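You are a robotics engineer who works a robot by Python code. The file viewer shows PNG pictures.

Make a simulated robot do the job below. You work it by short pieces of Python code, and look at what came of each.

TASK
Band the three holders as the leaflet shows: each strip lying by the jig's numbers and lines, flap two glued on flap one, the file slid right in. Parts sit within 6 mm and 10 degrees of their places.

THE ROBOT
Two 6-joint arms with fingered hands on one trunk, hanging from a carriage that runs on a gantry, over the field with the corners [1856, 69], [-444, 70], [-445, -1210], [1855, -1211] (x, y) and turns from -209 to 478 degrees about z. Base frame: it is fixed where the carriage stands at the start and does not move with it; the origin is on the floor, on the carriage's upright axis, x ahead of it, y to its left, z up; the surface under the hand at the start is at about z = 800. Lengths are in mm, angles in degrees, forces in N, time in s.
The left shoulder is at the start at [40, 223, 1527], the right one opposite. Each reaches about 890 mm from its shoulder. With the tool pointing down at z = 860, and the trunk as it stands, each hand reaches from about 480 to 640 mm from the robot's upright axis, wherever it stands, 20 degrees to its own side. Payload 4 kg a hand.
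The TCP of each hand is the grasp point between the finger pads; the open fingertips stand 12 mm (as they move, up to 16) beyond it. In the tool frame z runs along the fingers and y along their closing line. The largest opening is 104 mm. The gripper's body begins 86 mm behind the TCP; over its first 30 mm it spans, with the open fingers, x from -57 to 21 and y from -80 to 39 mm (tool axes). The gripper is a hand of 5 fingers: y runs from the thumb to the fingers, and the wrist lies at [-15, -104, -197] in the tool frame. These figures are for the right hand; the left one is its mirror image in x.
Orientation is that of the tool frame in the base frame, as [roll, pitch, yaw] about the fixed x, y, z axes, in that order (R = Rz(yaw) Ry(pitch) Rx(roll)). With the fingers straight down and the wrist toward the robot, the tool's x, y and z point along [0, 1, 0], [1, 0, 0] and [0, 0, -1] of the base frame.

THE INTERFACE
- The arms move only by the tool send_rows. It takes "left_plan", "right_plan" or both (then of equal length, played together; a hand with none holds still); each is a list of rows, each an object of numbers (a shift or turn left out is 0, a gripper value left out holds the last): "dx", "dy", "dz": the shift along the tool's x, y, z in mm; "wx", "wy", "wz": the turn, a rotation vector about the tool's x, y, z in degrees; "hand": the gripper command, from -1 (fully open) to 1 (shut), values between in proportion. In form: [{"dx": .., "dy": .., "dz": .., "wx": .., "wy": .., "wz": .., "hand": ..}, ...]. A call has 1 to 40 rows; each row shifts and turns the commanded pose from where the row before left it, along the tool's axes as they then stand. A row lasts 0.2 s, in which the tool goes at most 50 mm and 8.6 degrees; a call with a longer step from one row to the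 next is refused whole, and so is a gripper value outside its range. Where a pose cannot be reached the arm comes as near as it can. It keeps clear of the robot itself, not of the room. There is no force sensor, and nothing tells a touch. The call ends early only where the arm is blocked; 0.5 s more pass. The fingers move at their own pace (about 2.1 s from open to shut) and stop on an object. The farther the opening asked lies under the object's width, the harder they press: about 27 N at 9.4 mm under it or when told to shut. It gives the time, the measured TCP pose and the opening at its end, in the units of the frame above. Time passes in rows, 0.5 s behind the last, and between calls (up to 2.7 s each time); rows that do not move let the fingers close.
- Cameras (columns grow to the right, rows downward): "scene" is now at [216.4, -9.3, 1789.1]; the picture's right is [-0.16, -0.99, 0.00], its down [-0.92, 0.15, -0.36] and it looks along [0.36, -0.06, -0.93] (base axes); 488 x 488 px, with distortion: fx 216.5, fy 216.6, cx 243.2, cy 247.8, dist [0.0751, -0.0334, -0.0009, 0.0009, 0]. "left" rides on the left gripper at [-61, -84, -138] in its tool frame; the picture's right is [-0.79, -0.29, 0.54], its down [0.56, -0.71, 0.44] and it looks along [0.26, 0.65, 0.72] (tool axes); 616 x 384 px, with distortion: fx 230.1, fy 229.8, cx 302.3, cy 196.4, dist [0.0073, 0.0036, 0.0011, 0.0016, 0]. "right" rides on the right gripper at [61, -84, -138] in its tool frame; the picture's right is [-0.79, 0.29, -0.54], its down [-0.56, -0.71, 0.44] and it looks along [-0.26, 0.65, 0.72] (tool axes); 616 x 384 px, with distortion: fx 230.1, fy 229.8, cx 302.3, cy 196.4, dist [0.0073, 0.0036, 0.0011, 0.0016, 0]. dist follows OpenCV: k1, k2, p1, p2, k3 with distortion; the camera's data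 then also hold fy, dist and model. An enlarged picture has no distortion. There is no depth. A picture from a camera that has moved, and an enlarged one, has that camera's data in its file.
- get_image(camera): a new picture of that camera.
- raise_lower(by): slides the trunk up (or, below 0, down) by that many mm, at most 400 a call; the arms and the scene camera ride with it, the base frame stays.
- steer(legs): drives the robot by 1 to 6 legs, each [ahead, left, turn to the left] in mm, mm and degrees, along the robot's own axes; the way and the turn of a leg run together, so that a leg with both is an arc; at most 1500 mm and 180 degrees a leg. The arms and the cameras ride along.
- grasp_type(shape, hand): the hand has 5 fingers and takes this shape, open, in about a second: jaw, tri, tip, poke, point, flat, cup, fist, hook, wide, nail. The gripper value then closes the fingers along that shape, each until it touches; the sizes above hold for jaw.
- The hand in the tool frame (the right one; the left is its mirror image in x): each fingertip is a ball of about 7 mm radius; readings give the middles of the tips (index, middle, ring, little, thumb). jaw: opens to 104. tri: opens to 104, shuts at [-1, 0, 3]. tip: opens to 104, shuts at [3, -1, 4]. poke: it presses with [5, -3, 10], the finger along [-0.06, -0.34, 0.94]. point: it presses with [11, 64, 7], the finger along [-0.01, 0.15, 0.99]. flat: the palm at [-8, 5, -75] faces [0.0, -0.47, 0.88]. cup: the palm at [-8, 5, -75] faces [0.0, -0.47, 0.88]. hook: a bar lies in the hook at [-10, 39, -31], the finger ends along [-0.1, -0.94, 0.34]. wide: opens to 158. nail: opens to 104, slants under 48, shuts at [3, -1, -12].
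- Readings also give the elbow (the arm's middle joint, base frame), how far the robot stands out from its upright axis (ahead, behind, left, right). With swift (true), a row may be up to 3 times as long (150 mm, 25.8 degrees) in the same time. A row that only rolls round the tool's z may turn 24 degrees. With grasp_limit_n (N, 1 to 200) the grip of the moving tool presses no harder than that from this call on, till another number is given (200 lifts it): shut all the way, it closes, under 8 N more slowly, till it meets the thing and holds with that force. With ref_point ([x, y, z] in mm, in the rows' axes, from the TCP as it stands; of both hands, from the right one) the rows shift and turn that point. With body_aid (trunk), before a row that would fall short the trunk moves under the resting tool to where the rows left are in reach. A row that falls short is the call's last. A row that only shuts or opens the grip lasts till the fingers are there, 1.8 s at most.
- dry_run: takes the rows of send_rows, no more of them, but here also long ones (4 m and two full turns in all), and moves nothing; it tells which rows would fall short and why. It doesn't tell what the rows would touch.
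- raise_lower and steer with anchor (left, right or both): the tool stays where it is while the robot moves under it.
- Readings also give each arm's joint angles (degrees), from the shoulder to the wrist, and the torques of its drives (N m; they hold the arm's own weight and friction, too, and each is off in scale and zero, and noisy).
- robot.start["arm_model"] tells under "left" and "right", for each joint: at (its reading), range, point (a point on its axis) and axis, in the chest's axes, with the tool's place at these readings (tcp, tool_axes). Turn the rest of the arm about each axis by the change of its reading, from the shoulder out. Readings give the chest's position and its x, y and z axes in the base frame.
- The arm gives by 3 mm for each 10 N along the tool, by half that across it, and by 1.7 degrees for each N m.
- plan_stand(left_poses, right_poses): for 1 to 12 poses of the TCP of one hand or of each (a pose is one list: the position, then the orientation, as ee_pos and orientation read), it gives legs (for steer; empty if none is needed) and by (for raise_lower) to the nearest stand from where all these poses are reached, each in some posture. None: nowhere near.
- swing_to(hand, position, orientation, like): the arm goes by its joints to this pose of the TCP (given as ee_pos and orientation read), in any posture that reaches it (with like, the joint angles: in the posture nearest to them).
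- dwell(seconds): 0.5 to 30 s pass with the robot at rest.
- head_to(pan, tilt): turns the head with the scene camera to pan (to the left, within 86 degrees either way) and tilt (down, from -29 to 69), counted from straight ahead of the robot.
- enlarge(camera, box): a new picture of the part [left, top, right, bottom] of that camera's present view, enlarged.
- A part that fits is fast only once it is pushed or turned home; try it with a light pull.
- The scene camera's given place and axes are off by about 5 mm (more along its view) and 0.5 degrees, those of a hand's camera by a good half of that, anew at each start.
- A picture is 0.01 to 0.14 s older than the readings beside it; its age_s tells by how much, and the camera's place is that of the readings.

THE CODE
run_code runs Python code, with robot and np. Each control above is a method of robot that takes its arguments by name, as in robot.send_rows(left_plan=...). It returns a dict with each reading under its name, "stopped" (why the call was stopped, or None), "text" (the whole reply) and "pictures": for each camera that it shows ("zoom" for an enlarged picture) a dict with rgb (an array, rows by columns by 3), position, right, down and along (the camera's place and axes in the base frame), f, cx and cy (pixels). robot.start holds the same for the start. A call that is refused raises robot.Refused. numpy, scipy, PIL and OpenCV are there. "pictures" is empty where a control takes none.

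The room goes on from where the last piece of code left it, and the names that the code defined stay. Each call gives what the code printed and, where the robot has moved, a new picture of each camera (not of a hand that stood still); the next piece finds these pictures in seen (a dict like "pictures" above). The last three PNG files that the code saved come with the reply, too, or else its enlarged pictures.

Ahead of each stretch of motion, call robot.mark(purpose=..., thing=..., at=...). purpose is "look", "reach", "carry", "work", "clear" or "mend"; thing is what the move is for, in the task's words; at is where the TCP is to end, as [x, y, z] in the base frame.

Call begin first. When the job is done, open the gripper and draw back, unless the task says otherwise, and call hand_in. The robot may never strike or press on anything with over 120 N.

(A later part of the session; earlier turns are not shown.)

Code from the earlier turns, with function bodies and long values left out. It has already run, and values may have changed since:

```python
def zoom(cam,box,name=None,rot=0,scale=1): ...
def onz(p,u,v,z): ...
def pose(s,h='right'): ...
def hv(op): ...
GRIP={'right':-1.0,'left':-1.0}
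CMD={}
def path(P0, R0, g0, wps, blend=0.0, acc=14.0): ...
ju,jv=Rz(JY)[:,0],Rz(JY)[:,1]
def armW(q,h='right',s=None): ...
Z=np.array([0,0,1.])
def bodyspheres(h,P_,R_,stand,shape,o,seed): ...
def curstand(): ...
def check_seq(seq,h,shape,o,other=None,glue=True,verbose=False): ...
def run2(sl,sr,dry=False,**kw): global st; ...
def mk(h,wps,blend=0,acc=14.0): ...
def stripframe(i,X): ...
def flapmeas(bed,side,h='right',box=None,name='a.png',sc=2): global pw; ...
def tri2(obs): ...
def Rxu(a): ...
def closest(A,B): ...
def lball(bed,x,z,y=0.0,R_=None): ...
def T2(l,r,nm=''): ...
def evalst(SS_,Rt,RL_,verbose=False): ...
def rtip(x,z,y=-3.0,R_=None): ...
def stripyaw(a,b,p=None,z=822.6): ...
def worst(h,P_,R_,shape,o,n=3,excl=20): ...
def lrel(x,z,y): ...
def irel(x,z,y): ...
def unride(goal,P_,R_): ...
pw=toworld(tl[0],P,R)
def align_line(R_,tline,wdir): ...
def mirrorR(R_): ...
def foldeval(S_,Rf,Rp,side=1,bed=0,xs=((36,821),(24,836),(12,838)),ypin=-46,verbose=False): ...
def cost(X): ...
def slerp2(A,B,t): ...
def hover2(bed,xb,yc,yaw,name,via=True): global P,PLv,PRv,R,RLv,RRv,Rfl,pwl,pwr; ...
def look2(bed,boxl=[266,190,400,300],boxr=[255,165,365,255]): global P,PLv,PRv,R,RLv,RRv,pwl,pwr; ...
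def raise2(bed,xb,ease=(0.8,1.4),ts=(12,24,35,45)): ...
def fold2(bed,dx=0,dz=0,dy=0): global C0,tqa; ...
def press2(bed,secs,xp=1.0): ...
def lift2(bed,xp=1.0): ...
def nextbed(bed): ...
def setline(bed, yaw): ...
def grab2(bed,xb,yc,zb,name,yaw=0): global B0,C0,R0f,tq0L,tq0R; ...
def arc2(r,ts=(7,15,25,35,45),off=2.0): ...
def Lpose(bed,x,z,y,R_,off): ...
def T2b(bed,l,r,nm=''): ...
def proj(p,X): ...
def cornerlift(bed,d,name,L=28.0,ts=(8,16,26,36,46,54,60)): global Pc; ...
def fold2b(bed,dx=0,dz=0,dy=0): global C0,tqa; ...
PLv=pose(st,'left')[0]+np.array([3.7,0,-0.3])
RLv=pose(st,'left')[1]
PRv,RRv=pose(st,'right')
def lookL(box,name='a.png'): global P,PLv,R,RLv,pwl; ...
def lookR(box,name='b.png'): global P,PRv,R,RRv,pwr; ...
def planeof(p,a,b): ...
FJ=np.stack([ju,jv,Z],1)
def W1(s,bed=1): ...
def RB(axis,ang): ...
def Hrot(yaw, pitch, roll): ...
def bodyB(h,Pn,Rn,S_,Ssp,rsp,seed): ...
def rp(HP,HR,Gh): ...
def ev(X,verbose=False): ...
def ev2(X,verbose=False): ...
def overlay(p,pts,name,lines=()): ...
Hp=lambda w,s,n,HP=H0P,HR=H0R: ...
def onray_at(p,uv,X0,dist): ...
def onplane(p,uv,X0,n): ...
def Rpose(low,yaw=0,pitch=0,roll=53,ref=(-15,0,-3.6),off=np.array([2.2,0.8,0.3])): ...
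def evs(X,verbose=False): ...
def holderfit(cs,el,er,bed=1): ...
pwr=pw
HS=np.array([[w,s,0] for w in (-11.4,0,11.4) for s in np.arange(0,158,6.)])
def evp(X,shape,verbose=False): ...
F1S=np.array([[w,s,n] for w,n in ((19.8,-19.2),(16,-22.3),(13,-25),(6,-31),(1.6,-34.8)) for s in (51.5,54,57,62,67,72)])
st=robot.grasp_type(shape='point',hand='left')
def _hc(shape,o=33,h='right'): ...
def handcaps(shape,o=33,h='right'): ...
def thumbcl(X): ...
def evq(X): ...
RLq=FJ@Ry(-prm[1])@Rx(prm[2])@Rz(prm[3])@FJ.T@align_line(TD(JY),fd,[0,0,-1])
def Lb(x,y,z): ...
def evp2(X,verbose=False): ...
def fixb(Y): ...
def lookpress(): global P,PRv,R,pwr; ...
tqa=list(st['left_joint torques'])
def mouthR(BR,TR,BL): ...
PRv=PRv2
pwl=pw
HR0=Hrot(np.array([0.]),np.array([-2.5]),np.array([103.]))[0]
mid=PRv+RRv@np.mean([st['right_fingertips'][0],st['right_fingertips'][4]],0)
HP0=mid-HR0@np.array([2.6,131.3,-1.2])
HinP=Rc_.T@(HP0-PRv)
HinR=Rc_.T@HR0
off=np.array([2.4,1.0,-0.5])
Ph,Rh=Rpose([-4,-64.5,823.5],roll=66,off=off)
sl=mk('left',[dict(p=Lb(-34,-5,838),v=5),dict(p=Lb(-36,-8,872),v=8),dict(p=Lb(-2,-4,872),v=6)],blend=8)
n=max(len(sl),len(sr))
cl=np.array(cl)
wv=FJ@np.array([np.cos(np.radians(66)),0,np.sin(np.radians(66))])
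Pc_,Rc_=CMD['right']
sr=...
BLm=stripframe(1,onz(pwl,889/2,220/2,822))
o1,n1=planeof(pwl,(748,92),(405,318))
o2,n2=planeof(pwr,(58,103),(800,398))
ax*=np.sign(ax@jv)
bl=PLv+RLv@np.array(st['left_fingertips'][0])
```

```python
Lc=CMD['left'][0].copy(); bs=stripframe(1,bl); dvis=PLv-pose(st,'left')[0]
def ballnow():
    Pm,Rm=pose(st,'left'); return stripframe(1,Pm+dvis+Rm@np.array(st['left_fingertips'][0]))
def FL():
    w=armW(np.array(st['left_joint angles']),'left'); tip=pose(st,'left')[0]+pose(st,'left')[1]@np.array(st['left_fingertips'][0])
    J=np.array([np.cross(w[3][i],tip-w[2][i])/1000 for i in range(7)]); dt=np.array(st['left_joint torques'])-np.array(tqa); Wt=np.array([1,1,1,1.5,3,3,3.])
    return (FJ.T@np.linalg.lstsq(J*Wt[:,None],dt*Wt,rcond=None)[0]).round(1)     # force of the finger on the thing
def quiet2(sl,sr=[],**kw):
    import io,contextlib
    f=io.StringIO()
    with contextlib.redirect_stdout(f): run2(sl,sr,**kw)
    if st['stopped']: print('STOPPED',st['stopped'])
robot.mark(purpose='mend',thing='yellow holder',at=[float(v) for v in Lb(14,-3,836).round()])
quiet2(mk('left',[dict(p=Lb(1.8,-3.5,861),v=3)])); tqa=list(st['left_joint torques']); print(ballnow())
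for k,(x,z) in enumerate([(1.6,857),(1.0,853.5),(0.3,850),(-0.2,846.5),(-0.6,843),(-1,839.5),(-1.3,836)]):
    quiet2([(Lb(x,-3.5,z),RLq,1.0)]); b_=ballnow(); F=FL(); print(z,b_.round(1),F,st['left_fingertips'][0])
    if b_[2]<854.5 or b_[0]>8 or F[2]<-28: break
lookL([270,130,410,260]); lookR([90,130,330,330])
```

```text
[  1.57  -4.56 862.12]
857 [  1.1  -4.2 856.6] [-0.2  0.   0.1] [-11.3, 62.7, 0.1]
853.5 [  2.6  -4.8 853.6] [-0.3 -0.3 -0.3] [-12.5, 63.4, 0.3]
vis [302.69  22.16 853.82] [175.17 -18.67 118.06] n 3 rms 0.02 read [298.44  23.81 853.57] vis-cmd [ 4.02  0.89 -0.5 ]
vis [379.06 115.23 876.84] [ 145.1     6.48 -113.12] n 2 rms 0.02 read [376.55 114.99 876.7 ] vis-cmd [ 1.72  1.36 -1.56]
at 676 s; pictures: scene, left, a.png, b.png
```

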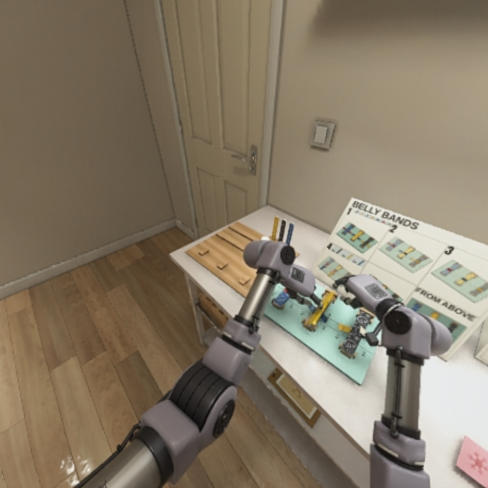

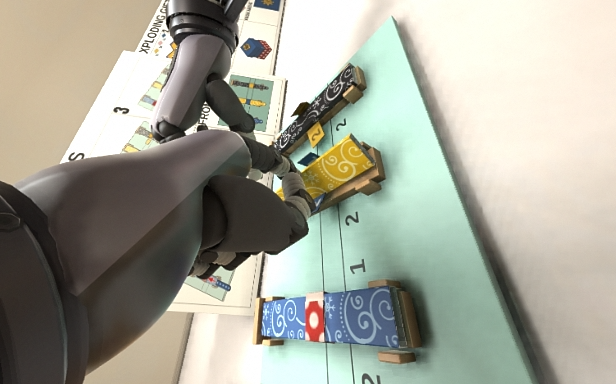

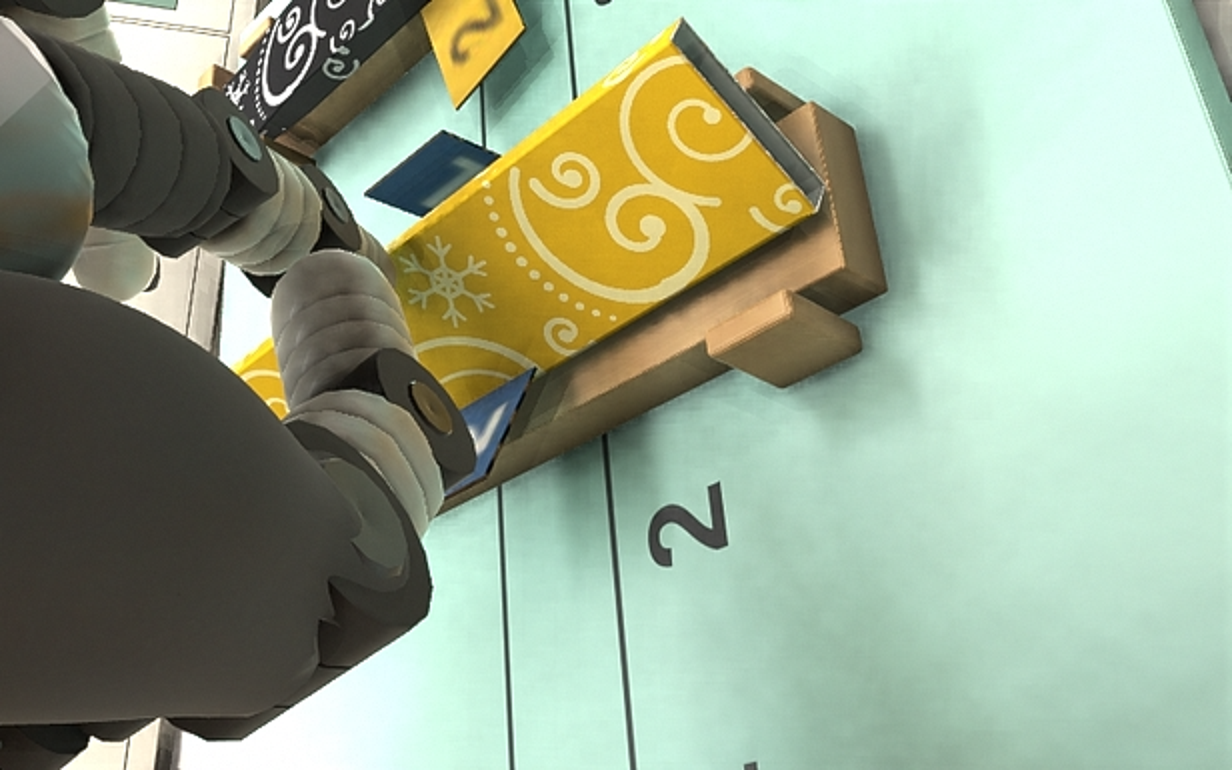

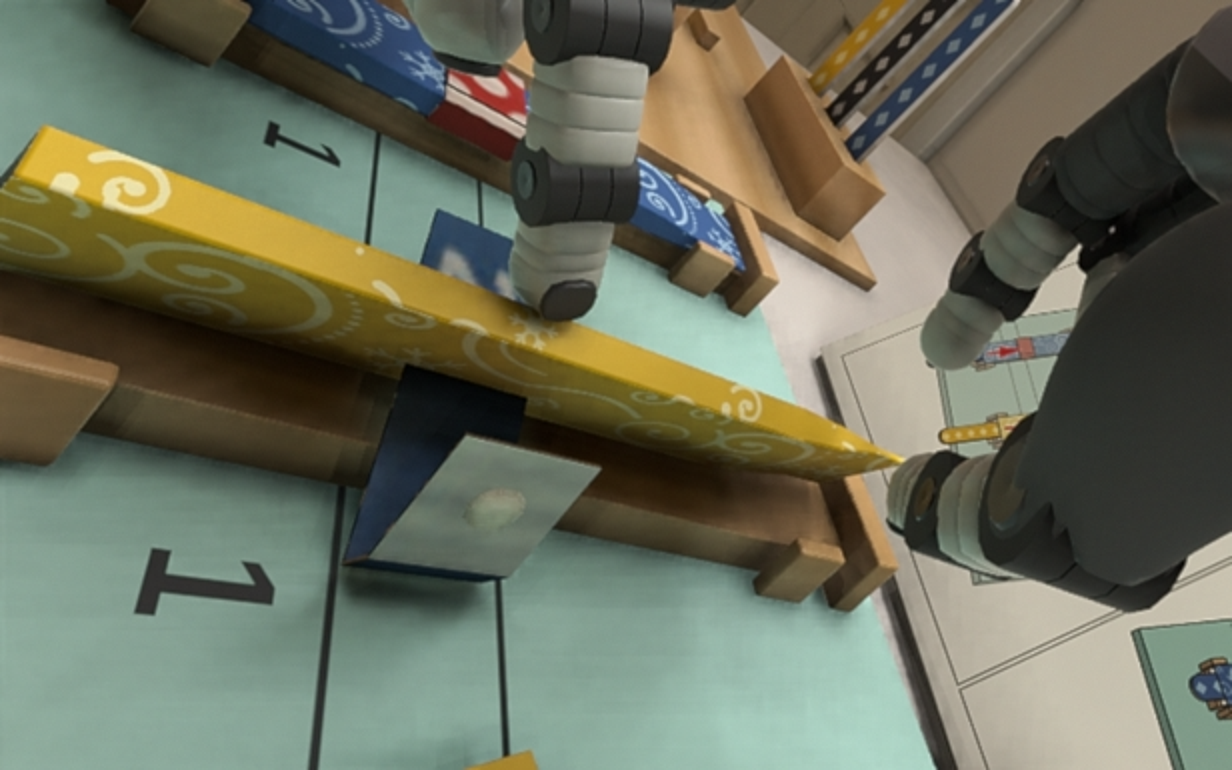

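```python
TRm=T2b(1,(671,43),(43,125),'TR'); BRm=T2b(1,(682,16),(13,174),'BR'); BLm=stripframe(1,onz(pwl,826/2,186/2,822)); print('BL',BLm)
xc=TRm[0]
quiet2(mk('left',[dict(p=Lb(1.5,-3.5,860),v=3),dict(p=Lb(xc-0.8,-3.5,860),v=3)],blend=2)); tqa=list(st['left_joint torques']); print(ballnow())
for k,(x,z) in enumerate([(-1.0,855),(-1.5,851.5),(-2.2,848),(-2.7,844.5),(-3.1,841),(-3.5,837.5),(-3.8,834)]):
    quiet2([(Lb(xc+x,-3.5,z),RLq,1.0)]); b_=ballnow(); F=FL(); print(z,b_.round(1),F,st['left_fingertips'][0])
    if b_[2]<852.5 or b_[0]>xc+6 or F[2]<-28: break
lookL([270,110,410,240]); lookR([70,130,330,330])
```

```text
TR [  8.2 -64.6 851.1] [0.04, 0.04]
BR [ 14.5 -64.6 848.1] [0.13, 0.13]
BL [ -0.63 -64.89 822.  ]
[  5.73  -4.35 861.53]
855 [  6.2  -4.5 855.8] [-0.4 -0.2 -0. ] [-11.5, 62.4, 0.1]
851.5 [  6.   -3.2 854.1] [ 0.1  0.4 -1.8] [-11.5, 62.4, 0.1]
848 [  5.7  -4.3 853.1] [ 1.5  0.4 -5.6] [-12.5, 64.0, -1.4]
844.5 [  7.2  -4.  852.5] [  1.7   2.4 -10.2] [-11.9, 64.7, -1.1]
vis [304.64  23.09 850.68] [174.06 -18.73 118.24] n 3 rms 0.03 read [301.5   23.37 851.45] vis-cmd [1.44 1.4  5.37]
vis [378.1  115.39 877.28] [ 145.12    6.5  -113.09] n 2 rms 0.01 read [375.53 115.76 876.55] vis-cmd [ 0.77  1.52 -1.12]
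at 680 s; pictures: scene, left, a.png, b.png
```

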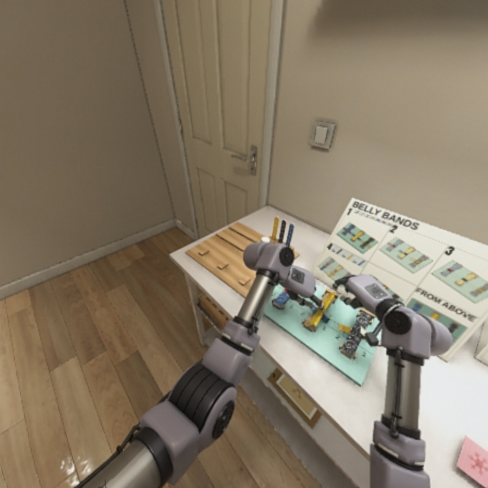

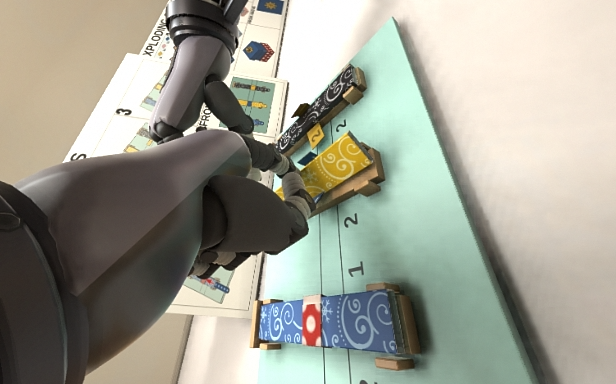

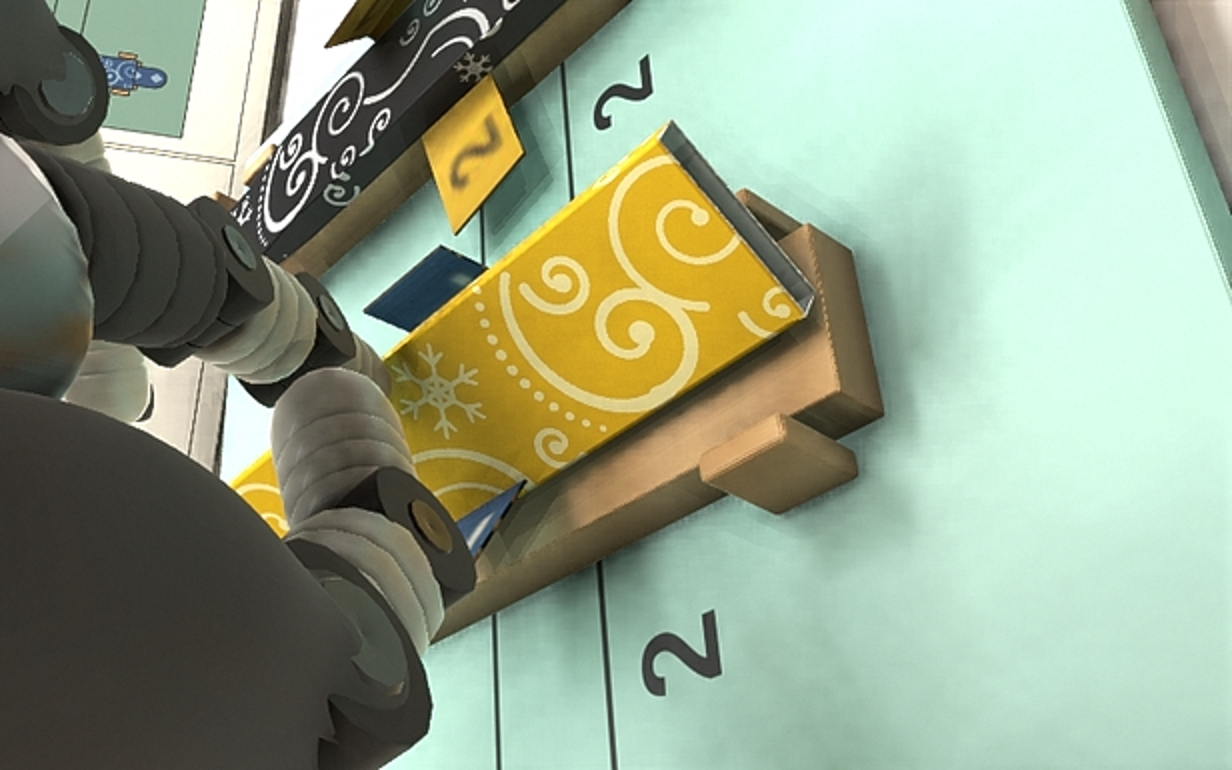

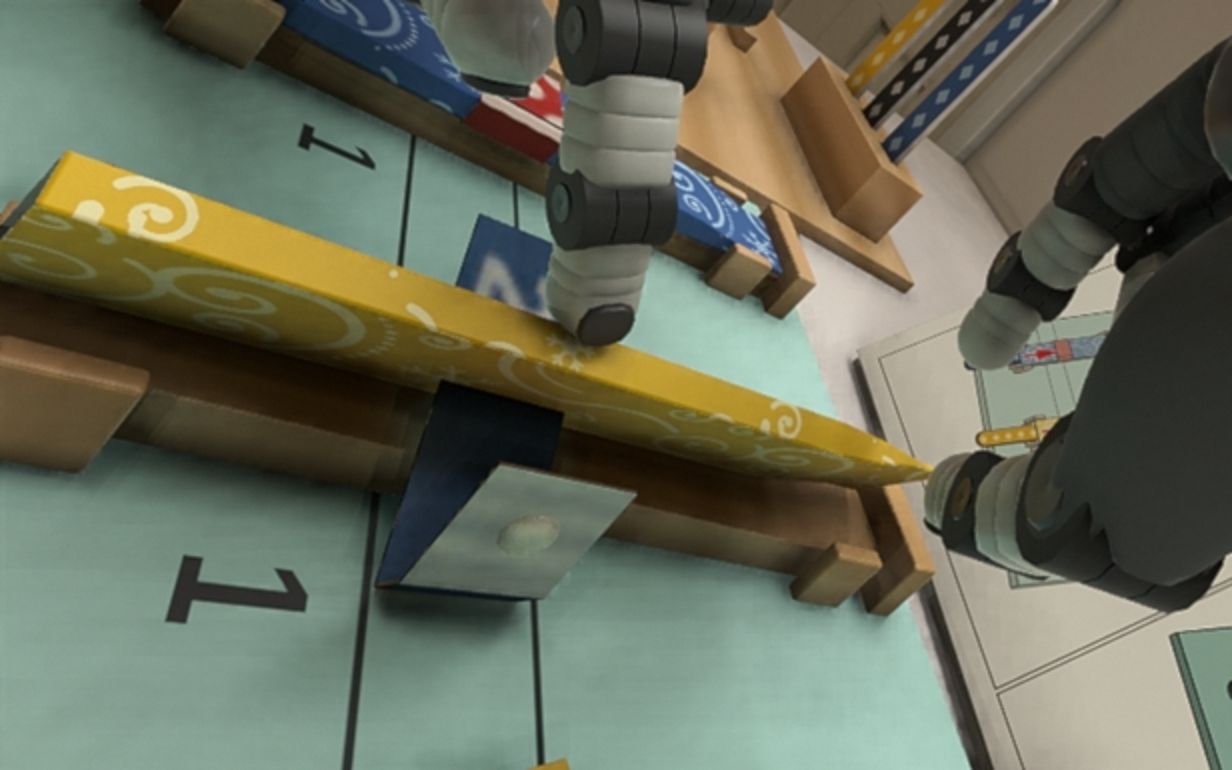

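```python
for k,(x,z) in enumerate([(-2.8,841),(-2.9,837.5),(-3.0,834),(-3.1,830.5),(-3.2,827)]):
    quiet2([(Lb(xc+x,-4.5-0.4*k,z),RLq,1.0)]); b_=ballnow(); F=FL(); print(z,b_.round(1),F,st['left_fingertips'][0])
    if b_[2]<848 or b_[0]>xc+7 or F[2]<-28: break
lookL([270,110,410,240]); lookR([70,130,330,330])
```

```text
841 [  4.5  -2.6 853.7] [  2.1   2.  -14.7] [-11.6, 63.4, -0.8]
837.5 [  6.8  -3.  852.1] [  3.1   2.  -18.1] [-12.2, 65.0, 0.3]
834 [  6.5  -2.6 853.6] [  3.6   3.2 -22.4] [-11.6, 65.3, -1.1]
830.5 [  7.   -2.5 853.2] [  3.2   4.1 -28.5] [-11.6, 65.3, -1.1]
vis [305.23  24.24 847.21] [171.25 -18.86 118.94] n 3 rms 0.02 read [301.24  24.59 848.  ] vis-cmd [ 2.23  4.77 15.9 ]
vis [379.82 115.96 877.79] [ 145.08    6.62 -113.11] n 2 rms 0.01 read [378.08 115.32 876.98] vis-cmd [ 2.48  2.08 -0.61]
at 684 s; pictures: scene, left, a.png, b.png
```

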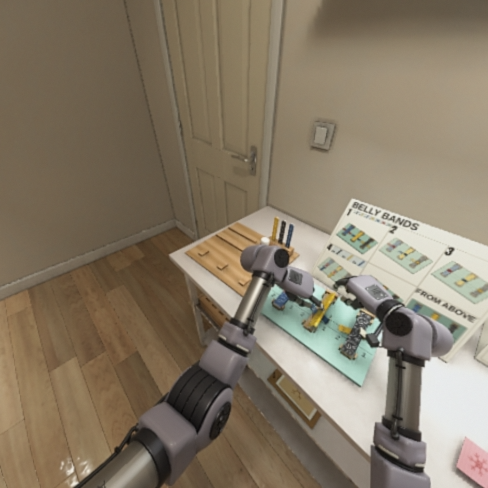

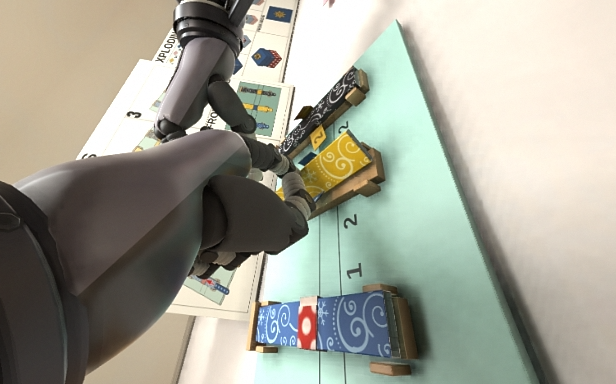

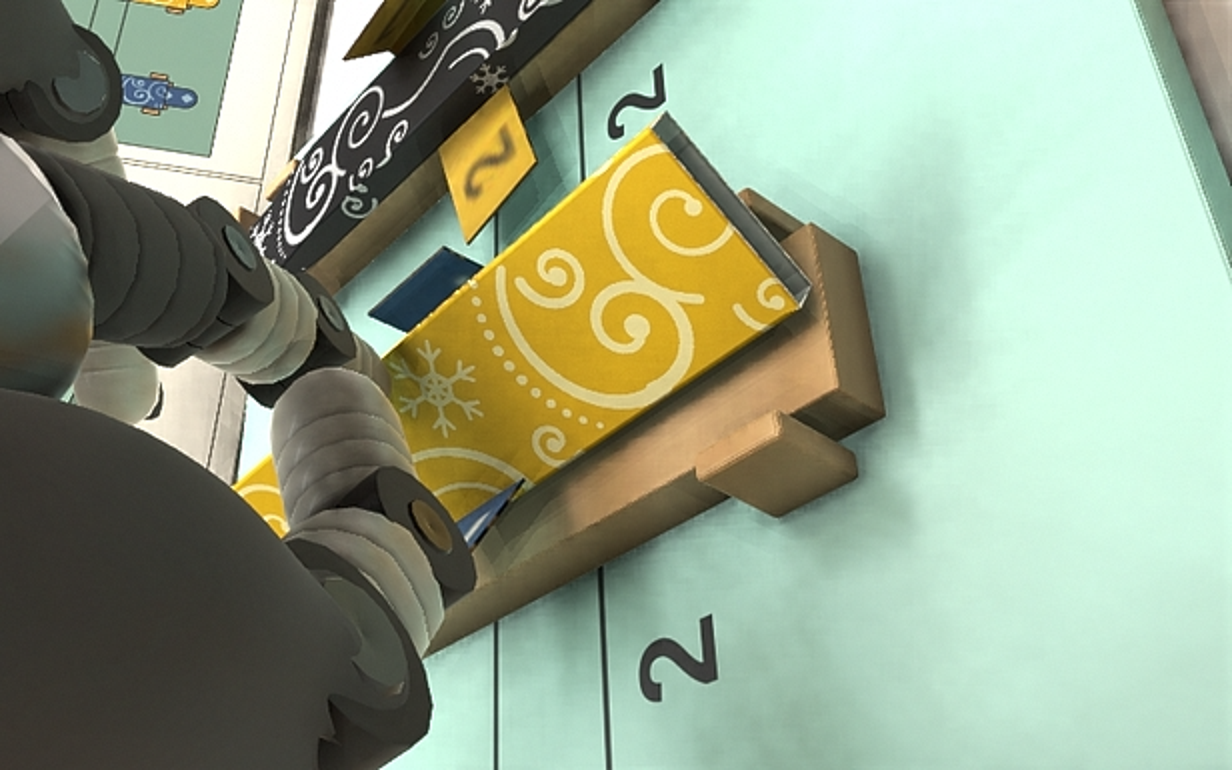

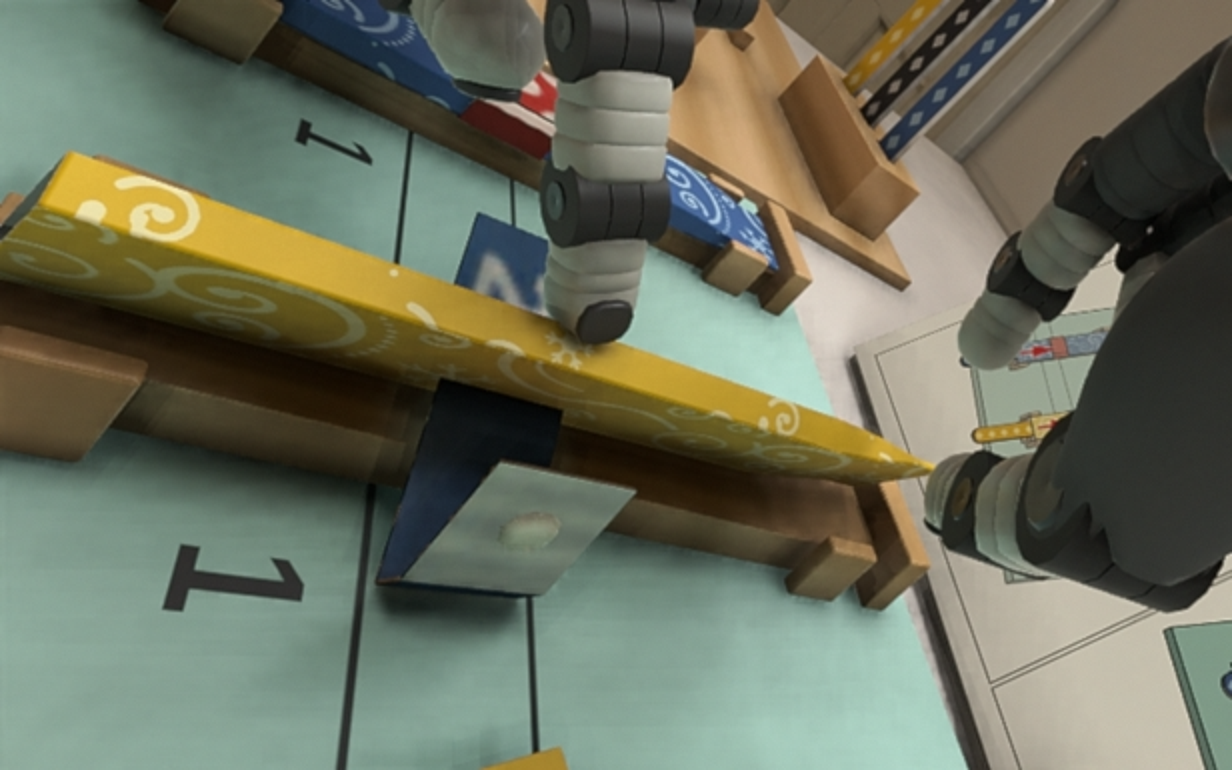

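```python
for k,(x,z) in enumerate([(-2.2,828),(-1.2,825.5),(-0.4,823),(0.3,820.5),(0.8,818),(1.2,815.5)]):
    quiet2([(Lb(xc+x,-6.3-0.5*k,z),RLq,1.0)]); b_=ballnow(); F=FL(); print(z,b_.round(1),F,st['left_fingertips'][0],st['left_joint torques'])
    if b_[2]<849 or b_[0]>xc+7 or F[2]<-45 or st['stopped']: break
lookL([270,110,410,240]); lookR([70,130,330,330])
```

```text
828 [  6.7  -1.9 851.2] [  3.9   4.6 -30.8] [-12.2, 64.4, 0.5] [2.86, -1.4, -0.01, -4.11, -2.91, -1.78, -0.62]
825.5 [-10.5  -6.5 834.6] [  5.1   4.3 -20.5] [-9.7, 47.0, 4.1] [9.5, -4.55, 0.08, -0.16, -0.91, -0.72, -0.3]
no vis
vis [379.42 115.17 877.8 ] [ 145.08    6.58 -113.1 ] n 2 rms 0.00 read [376.77 115.   877.85] vis-cmd [ 2.08  1.3  -0.6 ]
at 686 s; pictures: scene, left, a.png, b.png
```

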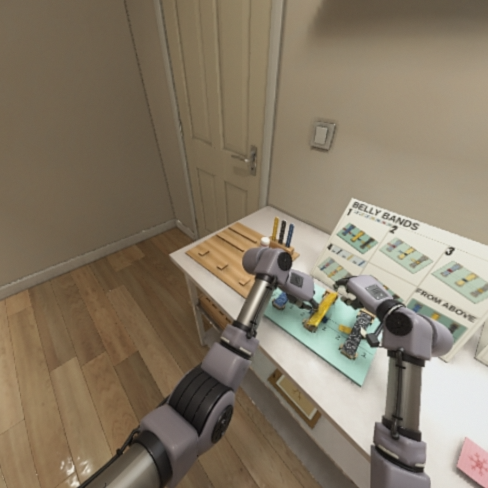

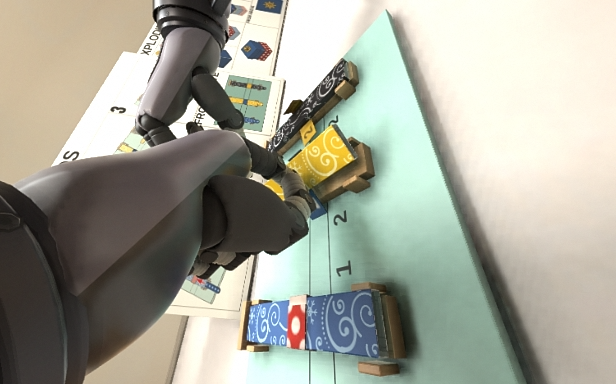

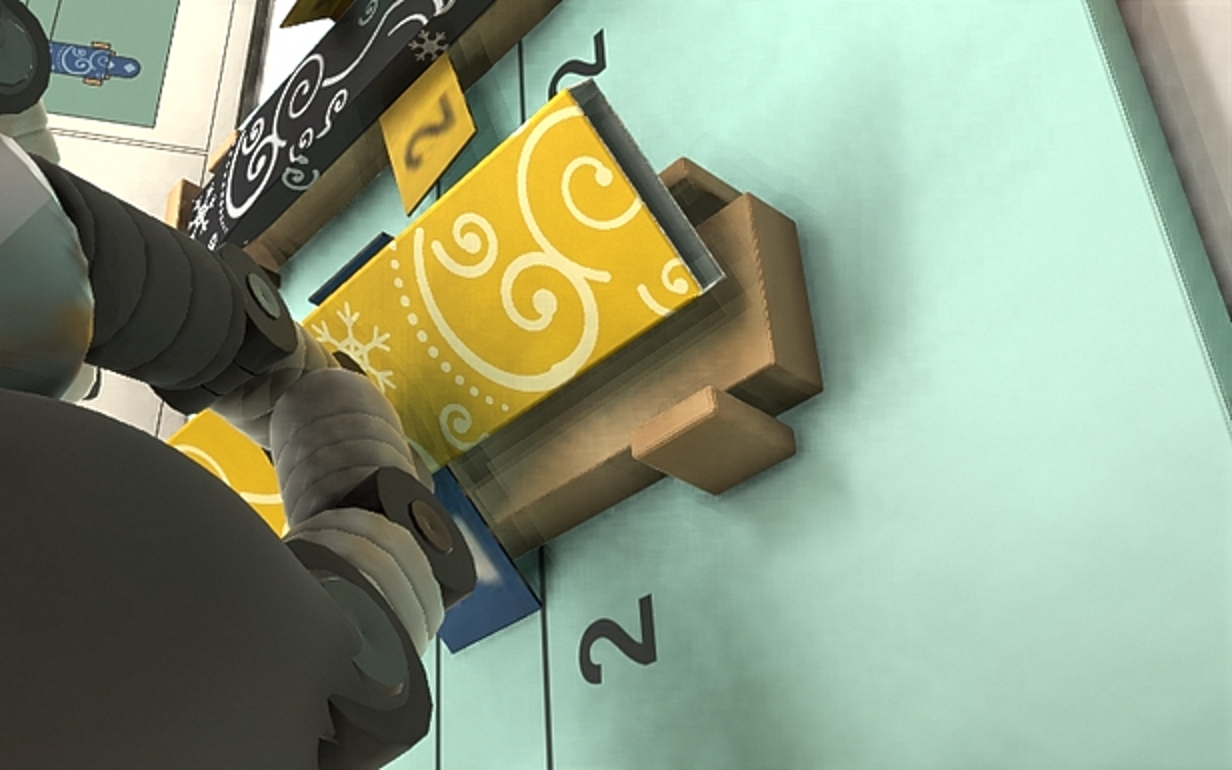

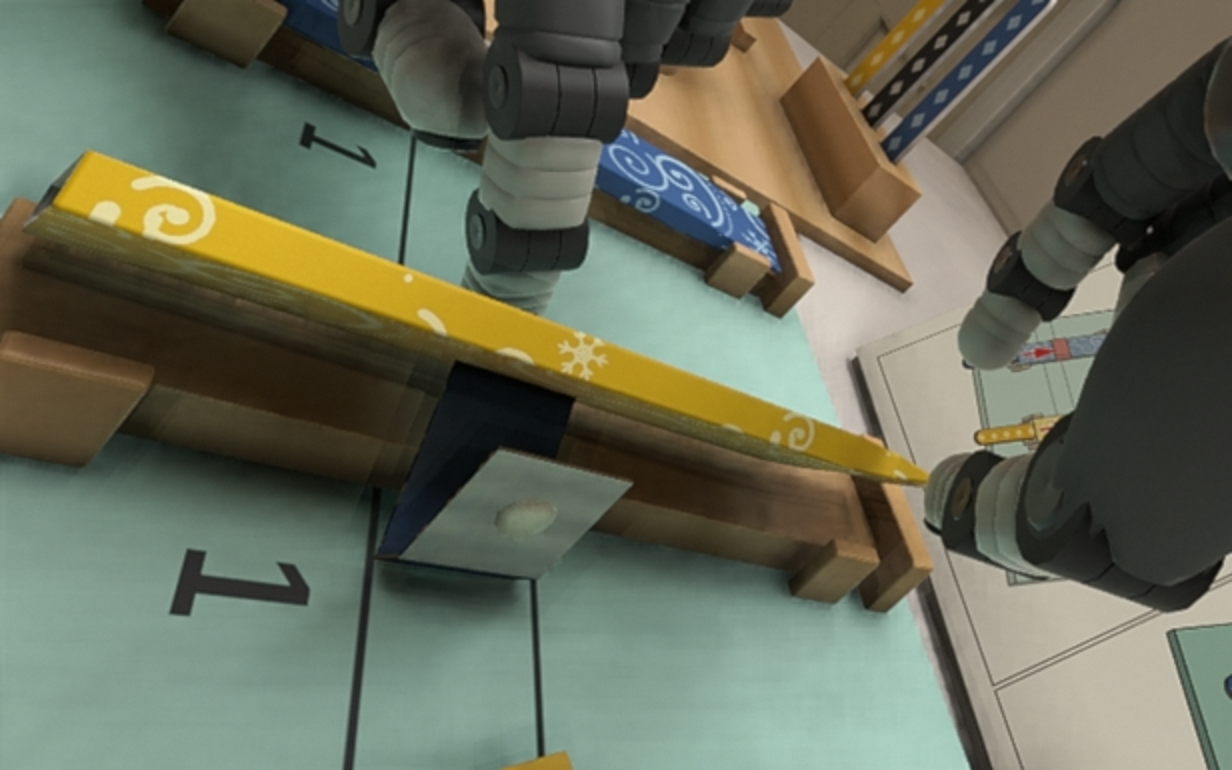

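```python
PLv=pose(st,'left')[0]+np.array([3.8,-0.8,-0.4]); RLv=pose(st,'left')[1]; P,R=PLv,RLv
flapmeas(1,-1,h='left',box=[285,135,370,230],name='a.png',sc=2); pwl=pw
P,R=PRv,RRv; flapmeas(1,-1,h='right',box=[130,190,225,285],name='b.png',sc=2); pwr=pw
ps=zoom('scene',[290,280,340,330],'c.png',scale=2)
print([stripframe(1,PLv+RLv@np.array(st['left_fingertips'][k])).round(1) for k in range(5)])
```

```text
[array([ -9.4,  -8.3, 836. ]), array([-65.7, -31.8, 894.4]), array([-75.1, -20.9, 904.3]), array([-80.7,  -8.3, 912.8]), array([-20.6, -31.1, 861.2])]
at 686 s; pictures: a.png, b.png, c.png
```

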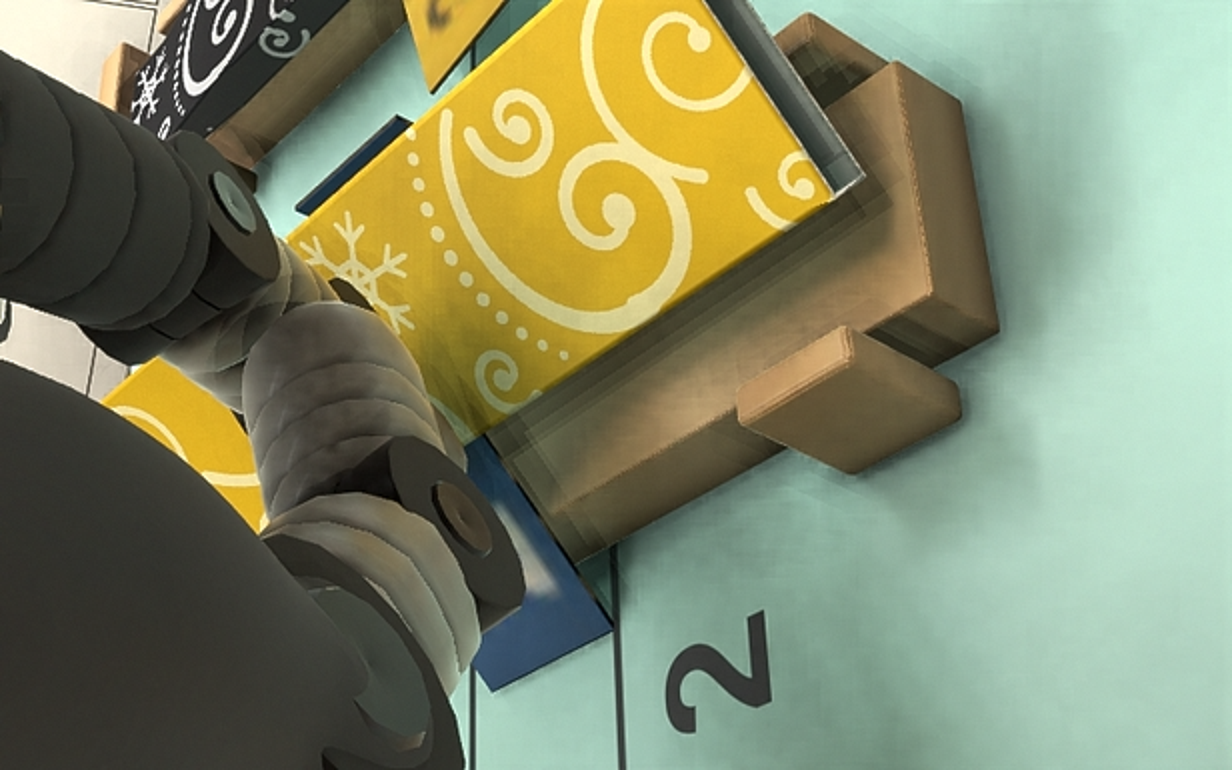

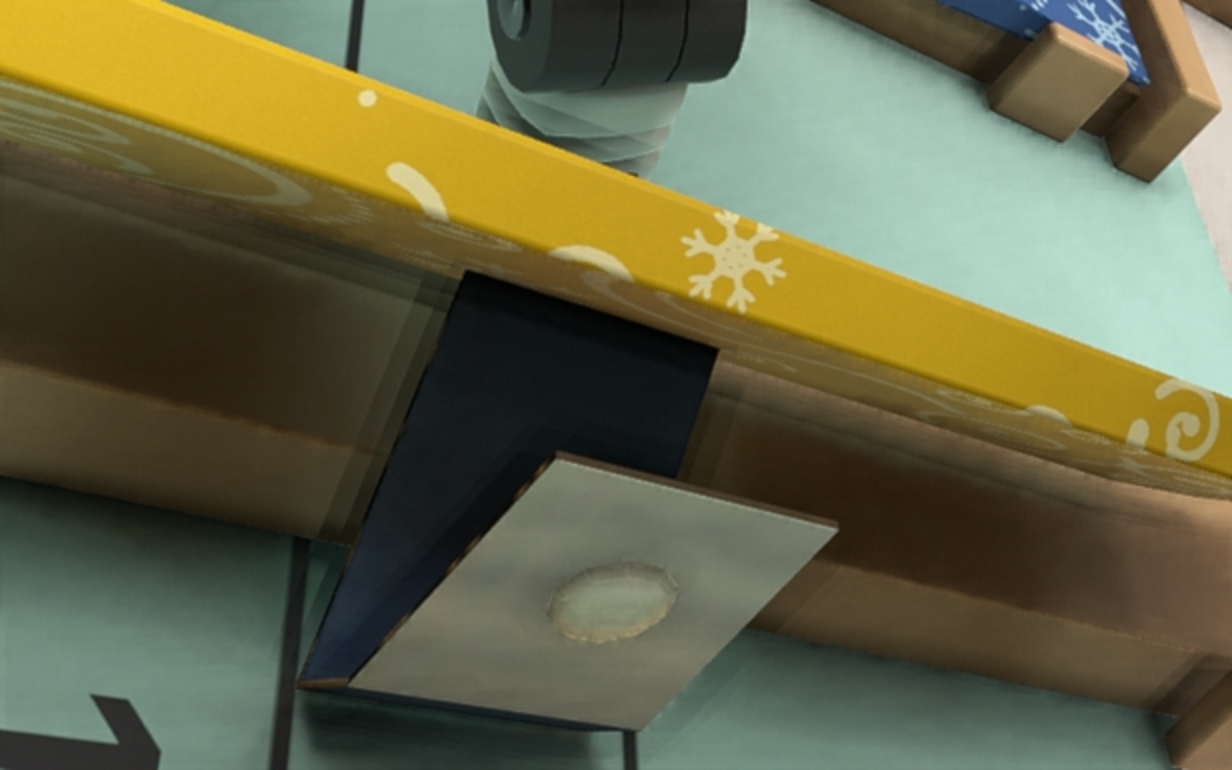

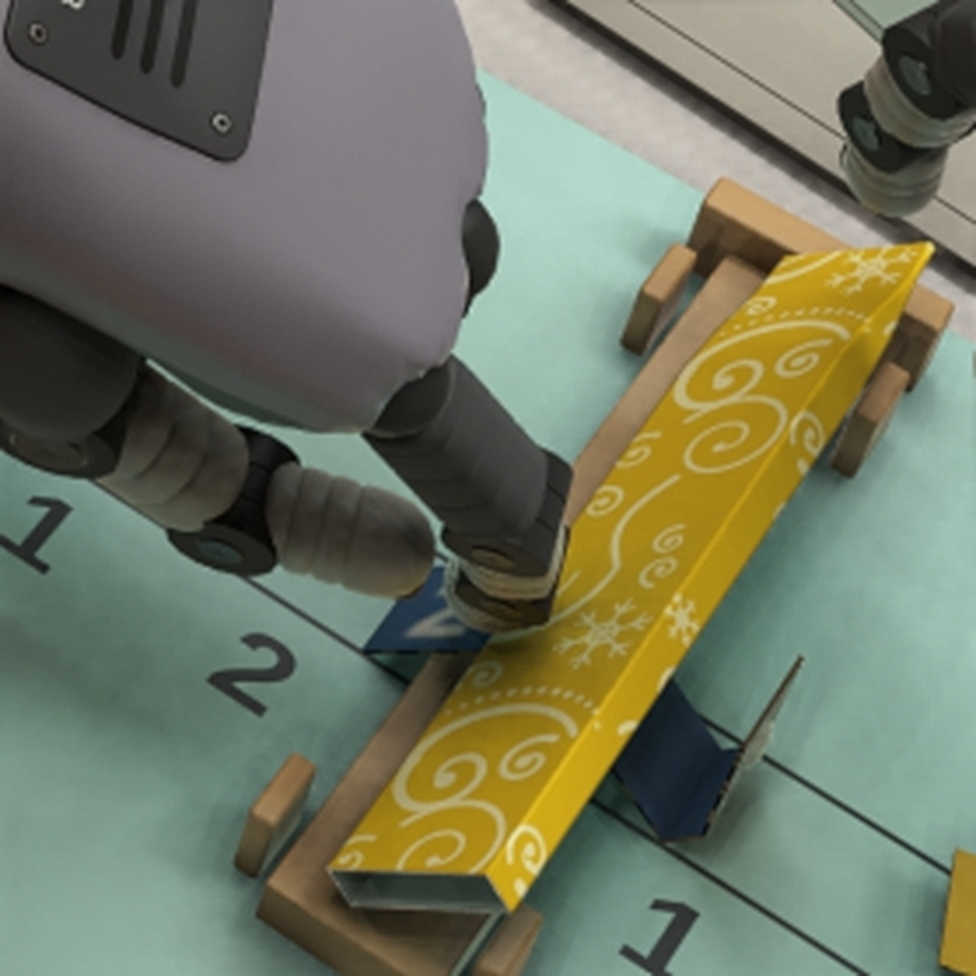

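```python
pl2,pr2=pwl,pwr
print('bed corners',stripframe(1,onz(pl2,894/2,62/2,822)).round(1),stripframe(1,onz(pl2,932/2,292/2,822)).round(1))
P,R=PLv,RLv; flapmeas(1,-1,h='left',box=[270,110,410,240],name='tmp.png',sc=2); pwl=pw
P,R=PRv,RRv; flapmeas(1,-1,h='right',box=[70,130,330,330],name='tmp.png',sc=2); pwr=pw
import os; os.remove('tmp.png')
H1P,H1R=holderfit(dict(TR=((570,90),(87,150)),BR=((594,78),(52,208)),BL=((725,278),(22,230))),((570,90),(300,325)),((87,150),(810,408)))
print(stripframe(1,H1P))
loc=lambda X:(H1R.T@(X-H1P)).round(1)
X,e=tri2([(pl2,400/2,114/2),(pr2,557/2,453/2)]); print('tip',loc(X),stripframe(1,X),e); s0=loc(X)[1]
for nm,p_,uv in [('root',pr2,(465,270)),('A',pr2,(298,686)),('B',pr2,(348,684)),('f2 at holder',pl2,(484,436)),('f2 end',pl2,(613,630))]:
    for s in (51.7,):
        X=onplane(p_,uv,H1P+H1R[:,1]*s,H1R[:,1]); print(nm,loc(X),stripframe(1,X).round(1))
print('f2 end rear',loc(onplane(pl2,(492,691),H1P+H1R[:,1]*72.5,H1R[:,1])))
print('root on face',loc(onplane(pr2,(465,270),H1P-H1R[:,2]*3.6,H1R[:,2])))
print('ball',loc(PLv+RLv@np.array(st['left_fingertips'][0])))
```

```text
bed corners [ 14.6 -66.  822. ] [-12.8 -66.4 822. ]
TR [ 14.6 -63.9 852.6] [0.84, 0.84]
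BR [ 19.9 -63.7 848. ] [0.84, 0.84]
BL [ -1.2 -63.9 827. ] [0.66, 0.66]
axis [-0.02  1.    0.01] w [0.71 0.   0.71] roll 45 yaw 1.0 pitch 0.7
[ 30.3  132.23  27.28]
[ 38.39 126.84  -6.02]
[  6.73 -63.88 839.85]
tip [ 21.1  50.2 -16.9] [ 32.71 -13.24 843.41] [0.93, 0.93]
root [-8.4 51.7 -4. ] [  2.7 -12.1 831.7]
A [ -6.6  51.7 -34.9] [ 25.8 -11.5 811.1]
B [  1.7  51.7 -33.6] [ 30.8 -11.5 817.9]
f2 at holder [-15.2  51.7  -0.8] [ -4.4 -12.2 829.2]
f2 end [-40.7  51.7  -0.8] [-22.4 -12.3 811.2]
f2 end rear [-40.7  72.5  -1. ]
root on face [-12.8  53.2  -3.6]
ball [-14.   55.8   7.5]
at 686 s; pictures: 2454_zoom.png, 2455_zoom.png
```

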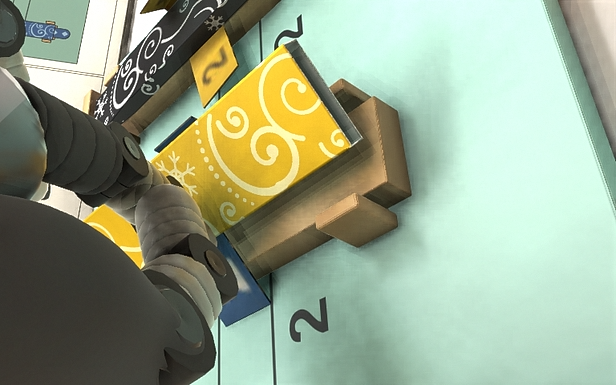

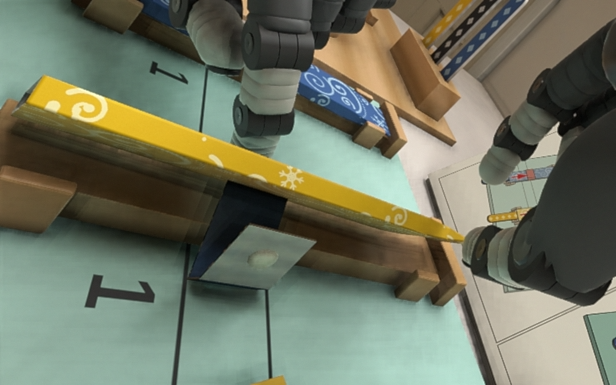

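```python
robot.mark(purpose='mend',thing='yellow holder',at=[float(v) for v in Lb(-12,-6,866).round()])
quiet2(mk('left',[dict(p=Lb(-6,-8,833),v=3),dict(p=Lb(-11,-7,841),v=3),dict(p=Lb(-13,-6,852),v=4),dict(p=Lb(0,-5,868),v=6)],blend=3))
print(ballnow(),st['left_fingertips'][0])
lookL([270,110,410,260]); lookR([70,130,330,330])
```

```text
[ -0.78  -3.1  868.57] [-11.1, 62.6, 0.0]
vis [301.33  21.3  867.59] [175.26 -18.68 118.06] n 3 rms 0.03 read [296.37  22.68 867.63] vis-cmd [ 3.51  1.62 -1.22]
vis [379.78 114.62 877.4 ] [ 145.16    6.57 -113.11] n 2 rms 0.01 read [377.06 114.98 877.84] vis-cmd [ 2.45  0.75 -1.  ]
at 690 s; pictures: scene, left, a.png, b.png
```

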